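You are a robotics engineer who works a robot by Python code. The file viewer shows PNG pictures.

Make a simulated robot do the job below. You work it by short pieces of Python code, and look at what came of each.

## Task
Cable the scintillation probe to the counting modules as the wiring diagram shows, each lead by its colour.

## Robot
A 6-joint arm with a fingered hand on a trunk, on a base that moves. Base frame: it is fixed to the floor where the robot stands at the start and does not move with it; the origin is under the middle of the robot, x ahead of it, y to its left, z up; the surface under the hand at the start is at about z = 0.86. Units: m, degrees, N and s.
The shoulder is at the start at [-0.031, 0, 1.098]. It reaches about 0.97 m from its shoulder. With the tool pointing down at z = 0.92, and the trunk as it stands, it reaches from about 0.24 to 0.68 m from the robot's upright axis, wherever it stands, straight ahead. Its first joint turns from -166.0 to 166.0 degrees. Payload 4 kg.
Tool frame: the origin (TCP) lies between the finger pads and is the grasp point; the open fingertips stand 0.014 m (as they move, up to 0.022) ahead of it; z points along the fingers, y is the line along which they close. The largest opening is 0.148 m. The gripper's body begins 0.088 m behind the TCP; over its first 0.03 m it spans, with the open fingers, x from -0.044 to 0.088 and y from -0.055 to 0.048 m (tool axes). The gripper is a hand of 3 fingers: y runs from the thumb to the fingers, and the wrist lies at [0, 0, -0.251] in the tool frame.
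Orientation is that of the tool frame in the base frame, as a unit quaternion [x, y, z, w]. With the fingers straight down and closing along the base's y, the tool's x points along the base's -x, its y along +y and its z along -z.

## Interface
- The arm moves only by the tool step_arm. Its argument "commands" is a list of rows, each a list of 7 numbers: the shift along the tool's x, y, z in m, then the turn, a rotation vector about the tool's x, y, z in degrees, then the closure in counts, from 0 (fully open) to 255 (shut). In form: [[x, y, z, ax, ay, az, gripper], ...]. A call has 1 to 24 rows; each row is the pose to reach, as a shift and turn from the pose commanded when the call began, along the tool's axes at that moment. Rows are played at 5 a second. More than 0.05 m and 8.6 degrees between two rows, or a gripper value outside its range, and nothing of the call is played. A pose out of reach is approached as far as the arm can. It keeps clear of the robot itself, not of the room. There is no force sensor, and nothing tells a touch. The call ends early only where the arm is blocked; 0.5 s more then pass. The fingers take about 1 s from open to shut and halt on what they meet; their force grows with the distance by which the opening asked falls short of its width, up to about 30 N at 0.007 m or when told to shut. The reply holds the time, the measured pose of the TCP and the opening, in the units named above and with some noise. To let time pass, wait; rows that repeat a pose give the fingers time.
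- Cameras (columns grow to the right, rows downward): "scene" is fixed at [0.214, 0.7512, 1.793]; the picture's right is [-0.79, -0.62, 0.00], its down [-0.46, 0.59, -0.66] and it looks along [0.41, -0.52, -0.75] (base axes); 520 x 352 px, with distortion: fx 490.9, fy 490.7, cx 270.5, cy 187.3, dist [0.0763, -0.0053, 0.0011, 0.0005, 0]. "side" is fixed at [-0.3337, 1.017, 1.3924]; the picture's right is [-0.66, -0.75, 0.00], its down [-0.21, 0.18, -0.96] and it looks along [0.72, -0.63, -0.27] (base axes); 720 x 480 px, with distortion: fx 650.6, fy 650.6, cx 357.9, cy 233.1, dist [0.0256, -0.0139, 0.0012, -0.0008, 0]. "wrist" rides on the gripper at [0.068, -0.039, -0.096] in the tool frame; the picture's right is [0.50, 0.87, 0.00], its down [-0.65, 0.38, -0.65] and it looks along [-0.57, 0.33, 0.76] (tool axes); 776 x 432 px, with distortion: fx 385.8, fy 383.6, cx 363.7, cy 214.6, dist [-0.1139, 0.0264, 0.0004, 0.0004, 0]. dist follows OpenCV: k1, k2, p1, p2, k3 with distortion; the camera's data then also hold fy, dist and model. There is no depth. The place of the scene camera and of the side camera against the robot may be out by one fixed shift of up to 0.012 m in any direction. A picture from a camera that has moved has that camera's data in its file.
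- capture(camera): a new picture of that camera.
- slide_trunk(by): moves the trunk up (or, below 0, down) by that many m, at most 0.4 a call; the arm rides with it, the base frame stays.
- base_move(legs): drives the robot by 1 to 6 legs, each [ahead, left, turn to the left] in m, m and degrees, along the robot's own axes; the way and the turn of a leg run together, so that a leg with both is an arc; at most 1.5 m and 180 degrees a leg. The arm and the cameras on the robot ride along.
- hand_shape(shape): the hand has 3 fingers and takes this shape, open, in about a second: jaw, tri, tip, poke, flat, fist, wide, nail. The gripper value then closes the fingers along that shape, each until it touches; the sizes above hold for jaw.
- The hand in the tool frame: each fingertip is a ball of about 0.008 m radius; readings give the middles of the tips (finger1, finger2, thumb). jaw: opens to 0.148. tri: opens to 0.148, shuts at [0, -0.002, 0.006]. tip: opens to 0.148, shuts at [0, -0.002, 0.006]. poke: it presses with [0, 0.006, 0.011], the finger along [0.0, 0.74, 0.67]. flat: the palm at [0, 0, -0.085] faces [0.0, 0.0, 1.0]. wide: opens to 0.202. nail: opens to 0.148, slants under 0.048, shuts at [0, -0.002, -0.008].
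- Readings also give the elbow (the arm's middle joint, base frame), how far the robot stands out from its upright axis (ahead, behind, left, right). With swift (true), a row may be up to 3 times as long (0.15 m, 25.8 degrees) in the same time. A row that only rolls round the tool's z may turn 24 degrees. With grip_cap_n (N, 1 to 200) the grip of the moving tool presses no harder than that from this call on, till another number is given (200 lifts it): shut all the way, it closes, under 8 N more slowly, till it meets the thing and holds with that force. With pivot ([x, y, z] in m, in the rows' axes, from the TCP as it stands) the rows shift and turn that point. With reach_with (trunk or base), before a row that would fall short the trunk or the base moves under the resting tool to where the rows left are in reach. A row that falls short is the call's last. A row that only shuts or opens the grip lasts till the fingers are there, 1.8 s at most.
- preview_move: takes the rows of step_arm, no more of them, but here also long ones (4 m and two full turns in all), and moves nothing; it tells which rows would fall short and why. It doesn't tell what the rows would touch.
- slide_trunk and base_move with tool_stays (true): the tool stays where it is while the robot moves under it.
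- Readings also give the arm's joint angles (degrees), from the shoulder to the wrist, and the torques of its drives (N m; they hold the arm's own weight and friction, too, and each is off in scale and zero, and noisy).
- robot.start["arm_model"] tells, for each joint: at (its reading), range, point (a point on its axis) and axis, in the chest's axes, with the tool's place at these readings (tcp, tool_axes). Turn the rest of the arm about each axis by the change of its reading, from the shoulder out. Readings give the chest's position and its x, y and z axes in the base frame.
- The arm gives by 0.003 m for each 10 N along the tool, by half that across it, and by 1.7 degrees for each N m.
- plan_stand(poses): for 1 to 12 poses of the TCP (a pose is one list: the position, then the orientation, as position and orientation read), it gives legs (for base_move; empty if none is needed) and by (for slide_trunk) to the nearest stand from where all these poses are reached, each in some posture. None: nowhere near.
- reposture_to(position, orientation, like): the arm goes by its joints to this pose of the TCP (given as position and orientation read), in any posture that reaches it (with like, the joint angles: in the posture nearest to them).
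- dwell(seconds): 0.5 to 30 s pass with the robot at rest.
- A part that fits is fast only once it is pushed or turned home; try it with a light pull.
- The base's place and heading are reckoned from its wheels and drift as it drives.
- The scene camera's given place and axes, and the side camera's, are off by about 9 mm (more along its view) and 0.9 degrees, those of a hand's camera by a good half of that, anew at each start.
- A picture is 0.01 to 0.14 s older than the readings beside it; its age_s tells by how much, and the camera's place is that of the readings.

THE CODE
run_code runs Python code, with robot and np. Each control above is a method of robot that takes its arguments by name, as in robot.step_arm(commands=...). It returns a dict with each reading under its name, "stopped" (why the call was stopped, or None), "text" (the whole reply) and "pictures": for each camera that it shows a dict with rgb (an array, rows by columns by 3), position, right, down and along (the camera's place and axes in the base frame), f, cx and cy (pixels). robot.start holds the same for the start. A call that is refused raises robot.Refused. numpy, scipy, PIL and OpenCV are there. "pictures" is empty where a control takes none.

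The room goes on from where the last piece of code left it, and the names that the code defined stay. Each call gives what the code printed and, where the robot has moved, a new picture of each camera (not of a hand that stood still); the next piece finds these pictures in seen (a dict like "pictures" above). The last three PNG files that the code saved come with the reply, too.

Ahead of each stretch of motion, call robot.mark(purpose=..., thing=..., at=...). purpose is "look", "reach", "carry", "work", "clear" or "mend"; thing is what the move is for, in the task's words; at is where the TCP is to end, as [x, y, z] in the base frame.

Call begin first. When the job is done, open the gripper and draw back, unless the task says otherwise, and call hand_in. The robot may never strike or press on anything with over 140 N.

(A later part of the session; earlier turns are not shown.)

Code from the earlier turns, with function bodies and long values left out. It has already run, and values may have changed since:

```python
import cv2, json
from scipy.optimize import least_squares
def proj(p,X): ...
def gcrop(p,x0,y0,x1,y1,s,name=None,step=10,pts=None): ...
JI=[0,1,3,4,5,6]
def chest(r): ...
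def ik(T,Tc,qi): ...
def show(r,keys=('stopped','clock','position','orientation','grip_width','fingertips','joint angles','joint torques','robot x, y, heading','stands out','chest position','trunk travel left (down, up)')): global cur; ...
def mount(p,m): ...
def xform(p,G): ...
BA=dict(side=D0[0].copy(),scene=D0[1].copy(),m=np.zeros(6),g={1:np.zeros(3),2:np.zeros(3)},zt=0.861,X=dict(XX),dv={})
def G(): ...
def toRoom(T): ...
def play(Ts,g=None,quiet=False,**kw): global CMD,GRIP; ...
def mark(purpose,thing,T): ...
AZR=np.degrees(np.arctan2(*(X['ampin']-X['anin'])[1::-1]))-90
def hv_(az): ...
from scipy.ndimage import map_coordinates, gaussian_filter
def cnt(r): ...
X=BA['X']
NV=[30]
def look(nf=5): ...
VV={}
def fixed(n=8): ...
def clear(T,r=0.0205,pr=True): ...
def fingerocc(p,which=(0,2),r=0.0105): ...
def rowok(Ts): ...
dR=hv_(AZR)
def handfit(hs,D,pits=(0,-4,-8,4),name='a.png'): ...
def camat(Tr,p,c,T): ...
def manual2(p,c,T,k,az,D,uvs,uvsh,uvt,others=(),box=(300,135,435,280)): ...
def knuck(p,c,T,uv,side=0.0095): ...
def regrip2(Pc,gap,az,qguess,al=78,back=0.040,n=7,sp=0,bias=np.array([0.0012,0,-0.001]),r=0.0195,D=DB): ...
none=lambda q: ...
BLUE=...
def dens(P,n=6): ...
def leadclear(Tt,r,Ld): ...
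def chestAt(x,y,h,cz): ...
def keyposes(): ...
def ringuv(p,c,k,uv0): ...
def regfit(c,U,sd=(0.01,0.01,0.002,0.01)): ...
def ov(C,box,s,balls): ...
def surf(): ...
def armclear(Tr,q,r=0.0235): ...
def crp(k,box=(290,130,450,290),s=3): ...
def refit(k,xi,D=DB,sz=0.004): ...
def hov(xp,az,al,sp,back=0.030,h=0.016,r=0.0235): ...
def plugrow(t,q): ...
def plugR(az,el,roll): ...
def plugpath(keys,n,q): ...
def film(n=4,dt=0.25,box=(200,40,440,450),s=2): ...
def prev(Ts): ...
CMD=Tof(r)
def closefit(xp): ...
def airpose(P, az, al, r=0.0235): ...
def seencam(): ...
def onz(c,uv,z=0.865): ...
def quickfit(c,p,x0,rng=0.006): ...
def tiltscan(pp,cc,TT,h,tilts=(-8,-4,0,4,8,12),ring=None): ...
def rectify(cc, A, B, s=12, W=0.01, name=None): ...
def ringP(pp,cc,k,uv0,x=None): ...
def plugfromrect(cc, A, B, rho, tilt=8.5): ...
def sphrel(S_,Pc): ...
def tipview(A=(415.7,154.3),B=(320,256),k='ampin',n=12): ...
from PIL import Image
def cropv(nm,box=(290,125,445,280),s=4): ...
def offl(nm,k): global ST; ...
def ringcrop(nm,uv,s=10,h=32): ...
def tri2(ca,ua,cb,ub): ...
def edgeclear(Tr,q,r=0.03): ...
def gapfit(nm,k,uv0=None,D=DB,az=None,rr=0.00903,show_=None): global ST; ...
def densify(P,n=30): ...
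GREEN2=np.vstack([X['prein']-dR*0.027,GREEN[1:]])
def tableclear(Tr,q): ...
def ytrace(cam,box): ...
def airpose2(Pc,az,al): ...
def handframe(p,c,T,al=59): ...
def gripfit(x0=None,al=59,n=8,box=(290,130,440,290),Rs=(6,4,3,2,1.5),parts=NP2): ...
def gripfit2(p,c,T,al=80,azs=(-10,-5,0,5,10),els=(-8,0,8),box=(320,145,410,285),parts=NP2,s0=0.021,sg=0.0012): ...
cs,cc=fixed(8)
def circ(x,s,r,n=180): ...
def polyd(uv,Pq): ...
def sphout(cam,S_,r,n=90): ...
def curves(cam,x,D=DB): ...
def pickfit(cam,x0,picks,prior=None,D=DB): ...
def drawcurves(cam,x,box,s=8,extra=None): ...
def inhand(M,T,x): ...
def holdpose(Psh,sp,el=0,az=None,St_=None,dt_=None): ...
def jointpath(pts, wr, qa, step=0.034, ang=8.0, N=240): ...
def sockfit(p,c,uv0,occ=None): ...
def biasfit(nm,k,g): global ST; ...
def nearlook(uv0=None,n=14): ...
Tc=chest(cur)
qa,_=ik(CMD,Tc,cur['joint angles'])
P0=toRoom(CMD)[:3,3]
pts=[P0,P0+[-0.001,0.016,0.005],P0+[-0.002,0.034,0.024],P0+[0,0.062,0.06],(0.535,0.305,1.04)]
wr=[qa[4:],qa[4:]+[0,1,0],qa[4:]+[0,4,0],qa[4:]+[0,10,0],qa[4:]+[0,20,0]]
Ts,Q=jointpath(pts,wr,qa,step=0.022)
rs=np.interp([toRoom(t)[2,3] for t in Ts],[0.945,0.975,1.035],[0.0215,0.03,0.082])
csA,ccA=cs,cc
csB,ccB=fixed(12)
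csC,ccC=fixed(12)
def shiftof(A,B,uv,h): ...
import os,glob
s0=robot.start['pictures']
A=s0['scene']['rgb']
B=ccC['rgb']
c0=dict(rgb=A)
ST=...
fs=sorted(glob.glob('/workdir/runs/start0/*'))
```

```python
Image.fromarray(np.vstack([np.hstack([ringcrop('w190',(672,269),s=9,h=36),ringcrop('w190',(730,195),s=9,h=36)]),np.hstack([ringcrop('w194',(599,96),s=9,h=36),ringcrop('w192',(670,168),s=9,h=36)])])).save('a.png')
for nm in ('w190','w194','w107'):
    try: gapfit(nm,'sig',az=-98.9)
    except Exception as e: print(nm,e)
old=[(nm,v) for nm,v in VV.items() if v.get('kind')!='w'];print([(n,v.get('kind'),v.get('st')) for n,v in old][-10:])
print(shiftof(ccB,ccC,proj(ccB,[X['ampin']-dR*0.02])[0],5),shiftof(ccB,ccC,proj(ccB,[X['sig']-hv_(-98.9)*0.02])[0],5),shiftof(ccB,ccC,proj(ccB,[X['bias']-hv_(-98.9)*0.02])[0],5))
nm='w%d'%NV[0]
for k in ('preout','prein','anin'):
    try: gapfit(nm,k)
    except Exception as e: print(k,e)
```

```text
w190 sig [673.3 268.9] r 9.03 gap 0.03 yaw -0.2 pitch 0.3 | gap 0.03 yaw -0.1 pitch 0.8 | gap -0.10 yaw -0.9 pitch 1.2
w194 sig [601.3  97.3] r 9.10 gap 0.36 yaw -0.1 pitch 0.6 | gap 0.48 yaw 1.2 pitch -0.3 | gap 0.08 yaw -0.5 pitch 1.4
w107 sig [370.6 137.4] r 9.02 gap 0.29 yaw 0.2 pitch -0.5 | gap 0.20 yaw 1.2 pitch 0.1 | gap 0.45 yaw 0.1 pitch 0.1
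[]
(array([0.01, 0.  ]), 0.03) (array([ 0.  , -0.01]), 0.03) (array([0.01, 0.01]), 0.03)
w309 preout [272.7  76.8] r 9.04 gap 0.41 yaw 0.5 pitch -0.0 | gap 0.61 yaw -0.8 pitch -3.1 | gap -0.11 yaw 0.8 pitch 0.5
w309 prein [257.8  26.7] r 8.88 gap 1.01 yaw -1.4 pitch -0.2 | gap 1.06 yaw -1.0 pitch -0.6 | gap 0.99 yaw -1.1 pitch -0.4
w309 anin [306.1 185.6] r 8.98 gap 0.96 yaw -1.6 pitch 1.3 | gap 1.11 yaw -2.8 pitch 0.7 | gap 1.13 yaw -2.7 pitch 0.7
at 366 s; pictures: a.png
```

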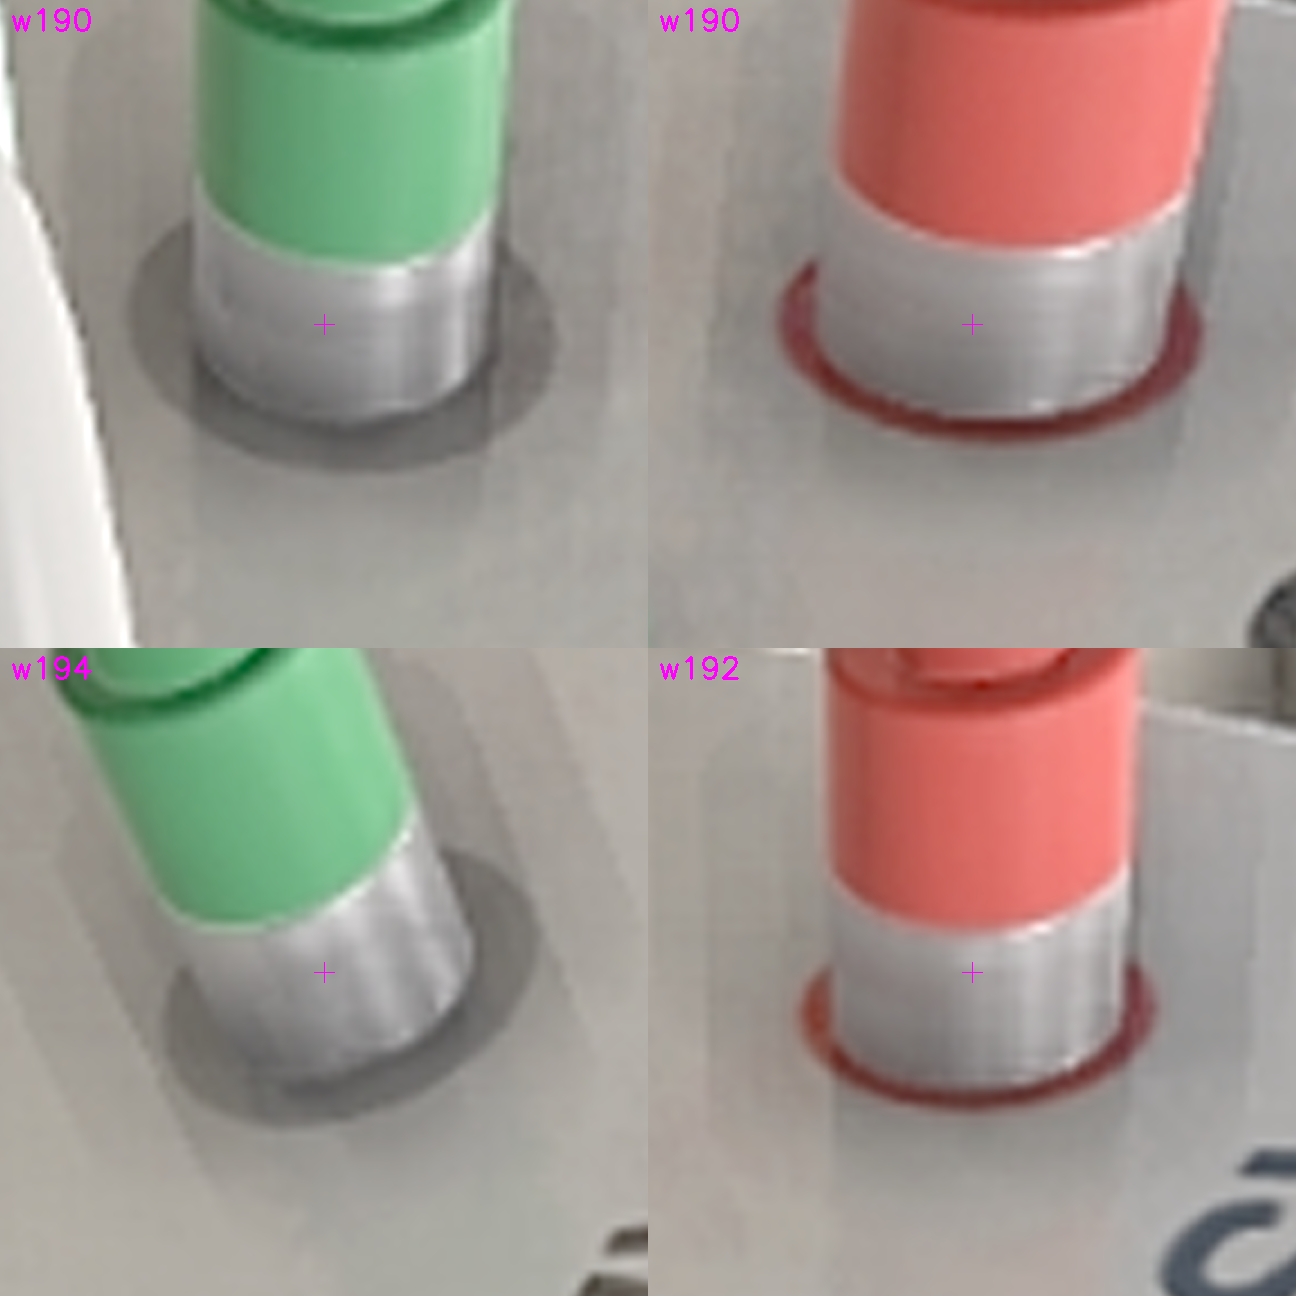

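```python
for k in ('prein','anin'):
    P=X[k]-dR*0.022
    print(k,'scene',shiftof(ccA,ccC,proj(ccA,[P])[0],4),'side',shiftof(csA,csC,proj(csA,[P])[0],5),'px/mm side',np.round(proj(csA,[P-dR*0.001])[0]-proj(csA,[P])[0],2))
p,c,T=look(30);nm='w%d'%NV[0];us=[gapfit(nm,k) for k in ('preout','prein','anin')]
print(gapfit('w213','anin'))
Image.fromarray(np.hstack([ringcrop(nm,u,s=14,h=20) for u in us])).save('a.png')
Image.fromarray(np.hstack([ringcrop(n,u,s=12,h=24) for n,u in (('w298',(390,274)),('w308',(389,292)),('w213',(411,120)))])).save('b.png')
```

```text
prein scene (array([0.  , 0.01]), 0.09) side (array([-0.04, -0.02]), 0.18) px/mm side [-0.38  0.12]
anin scene (array([0.07, 0.04]), 0.07) side (array([0.01, 0.01]), 0.09) px/mm side [-0.39  0.14]
w310 preout [272.7  76.8] r 9.04 gap 0.41 yaw 0.5 pitch -0.0 | gap 0.61 yaw -0.8 pitch -3.1 | gap -0.11 yaw 0.8 pitch 0.5
w310 prein [257.7  26.7] r 8.86 gap 0.97 yaw -1.3 pitch -0.2 | gap 1.02 yaw -1.0 pitch -0.5 | gap 0.91 yaw -1.0 pitch -0.3
w310 anin [306.1 185.5] r 8.98 gap 0.99 yaw -1.3 pitch 1.1 | gap 1.09 yaw -2.6 pitch 0.8 | gap 1.11 yaw -2.7 pitch 0.8
w213 anin [408.7 120.5] r 9.05 gap 1.08 yaw -1.4 pitch -0.2 | gap 0.93 yaw -2.0 pitch 0.9 | gap 0.91 yaw -1.9 pitch 0.8
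[408.6687 120.5442]
at 366 s; pictures: a.png, b.png
```

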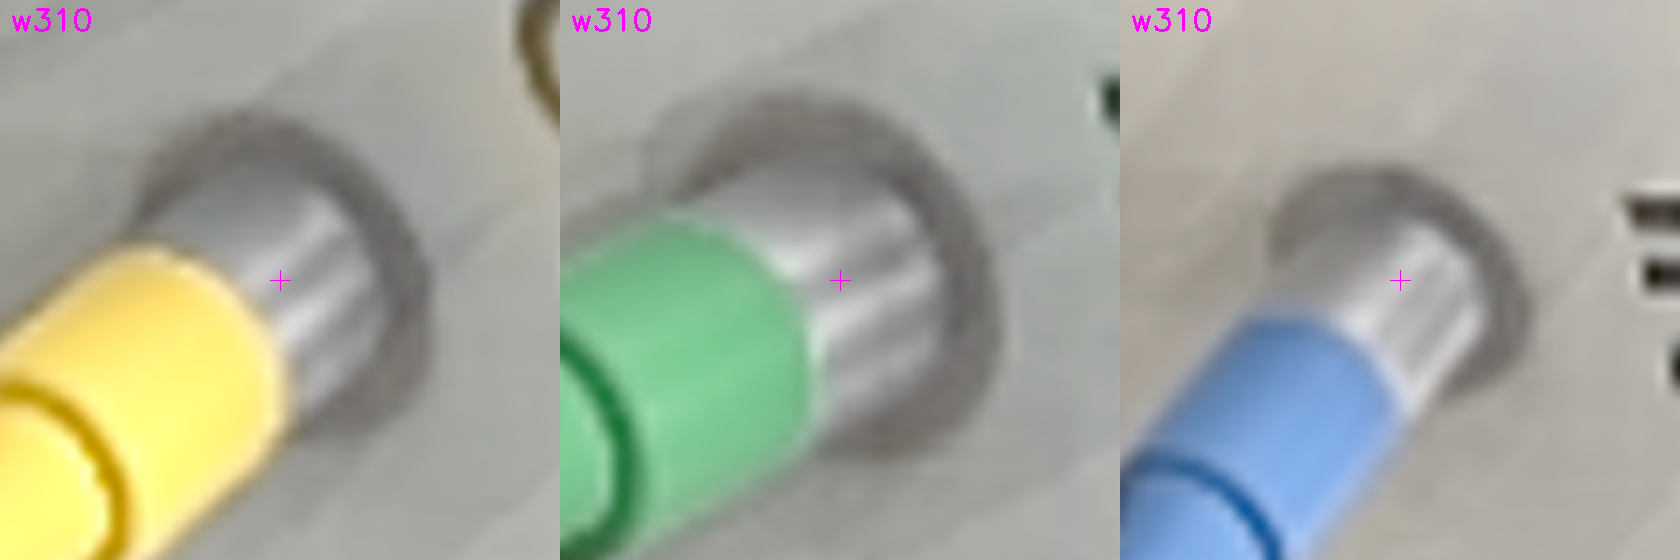

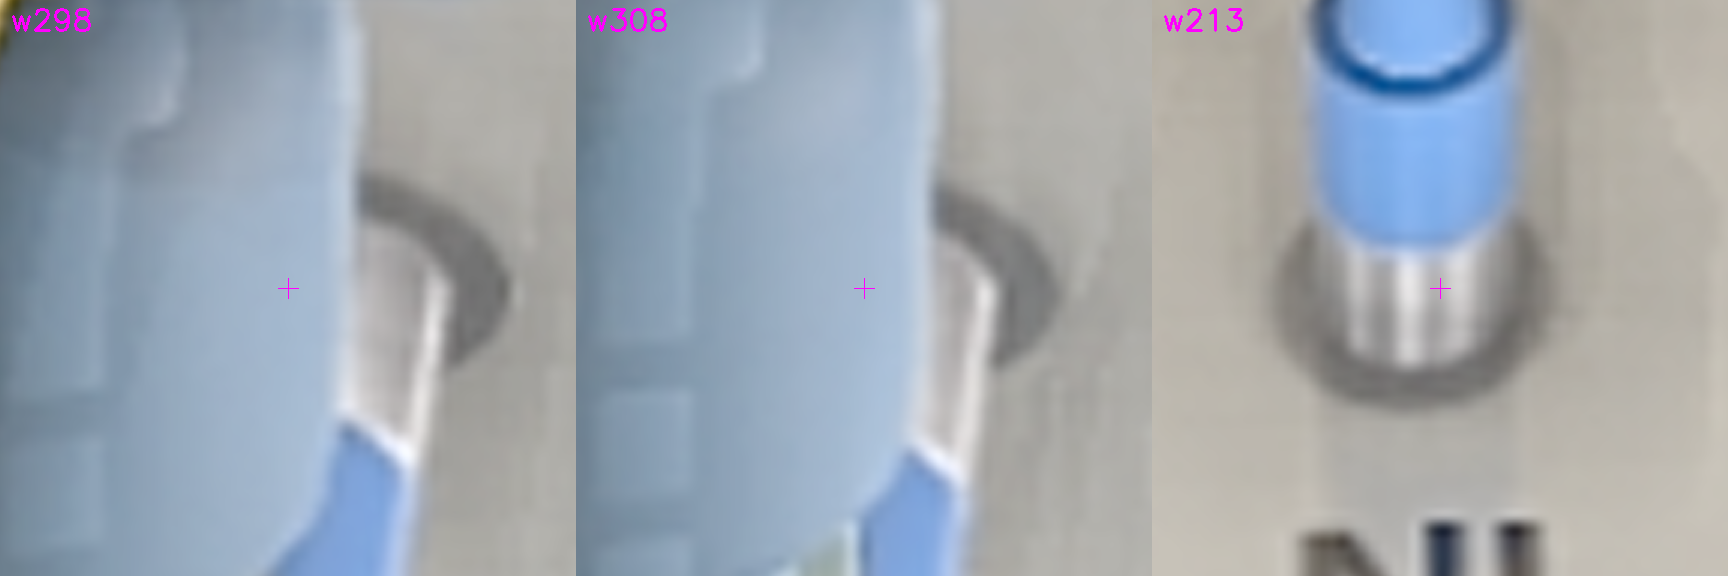

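Request:
hand_in()

```text
Handed in.
```

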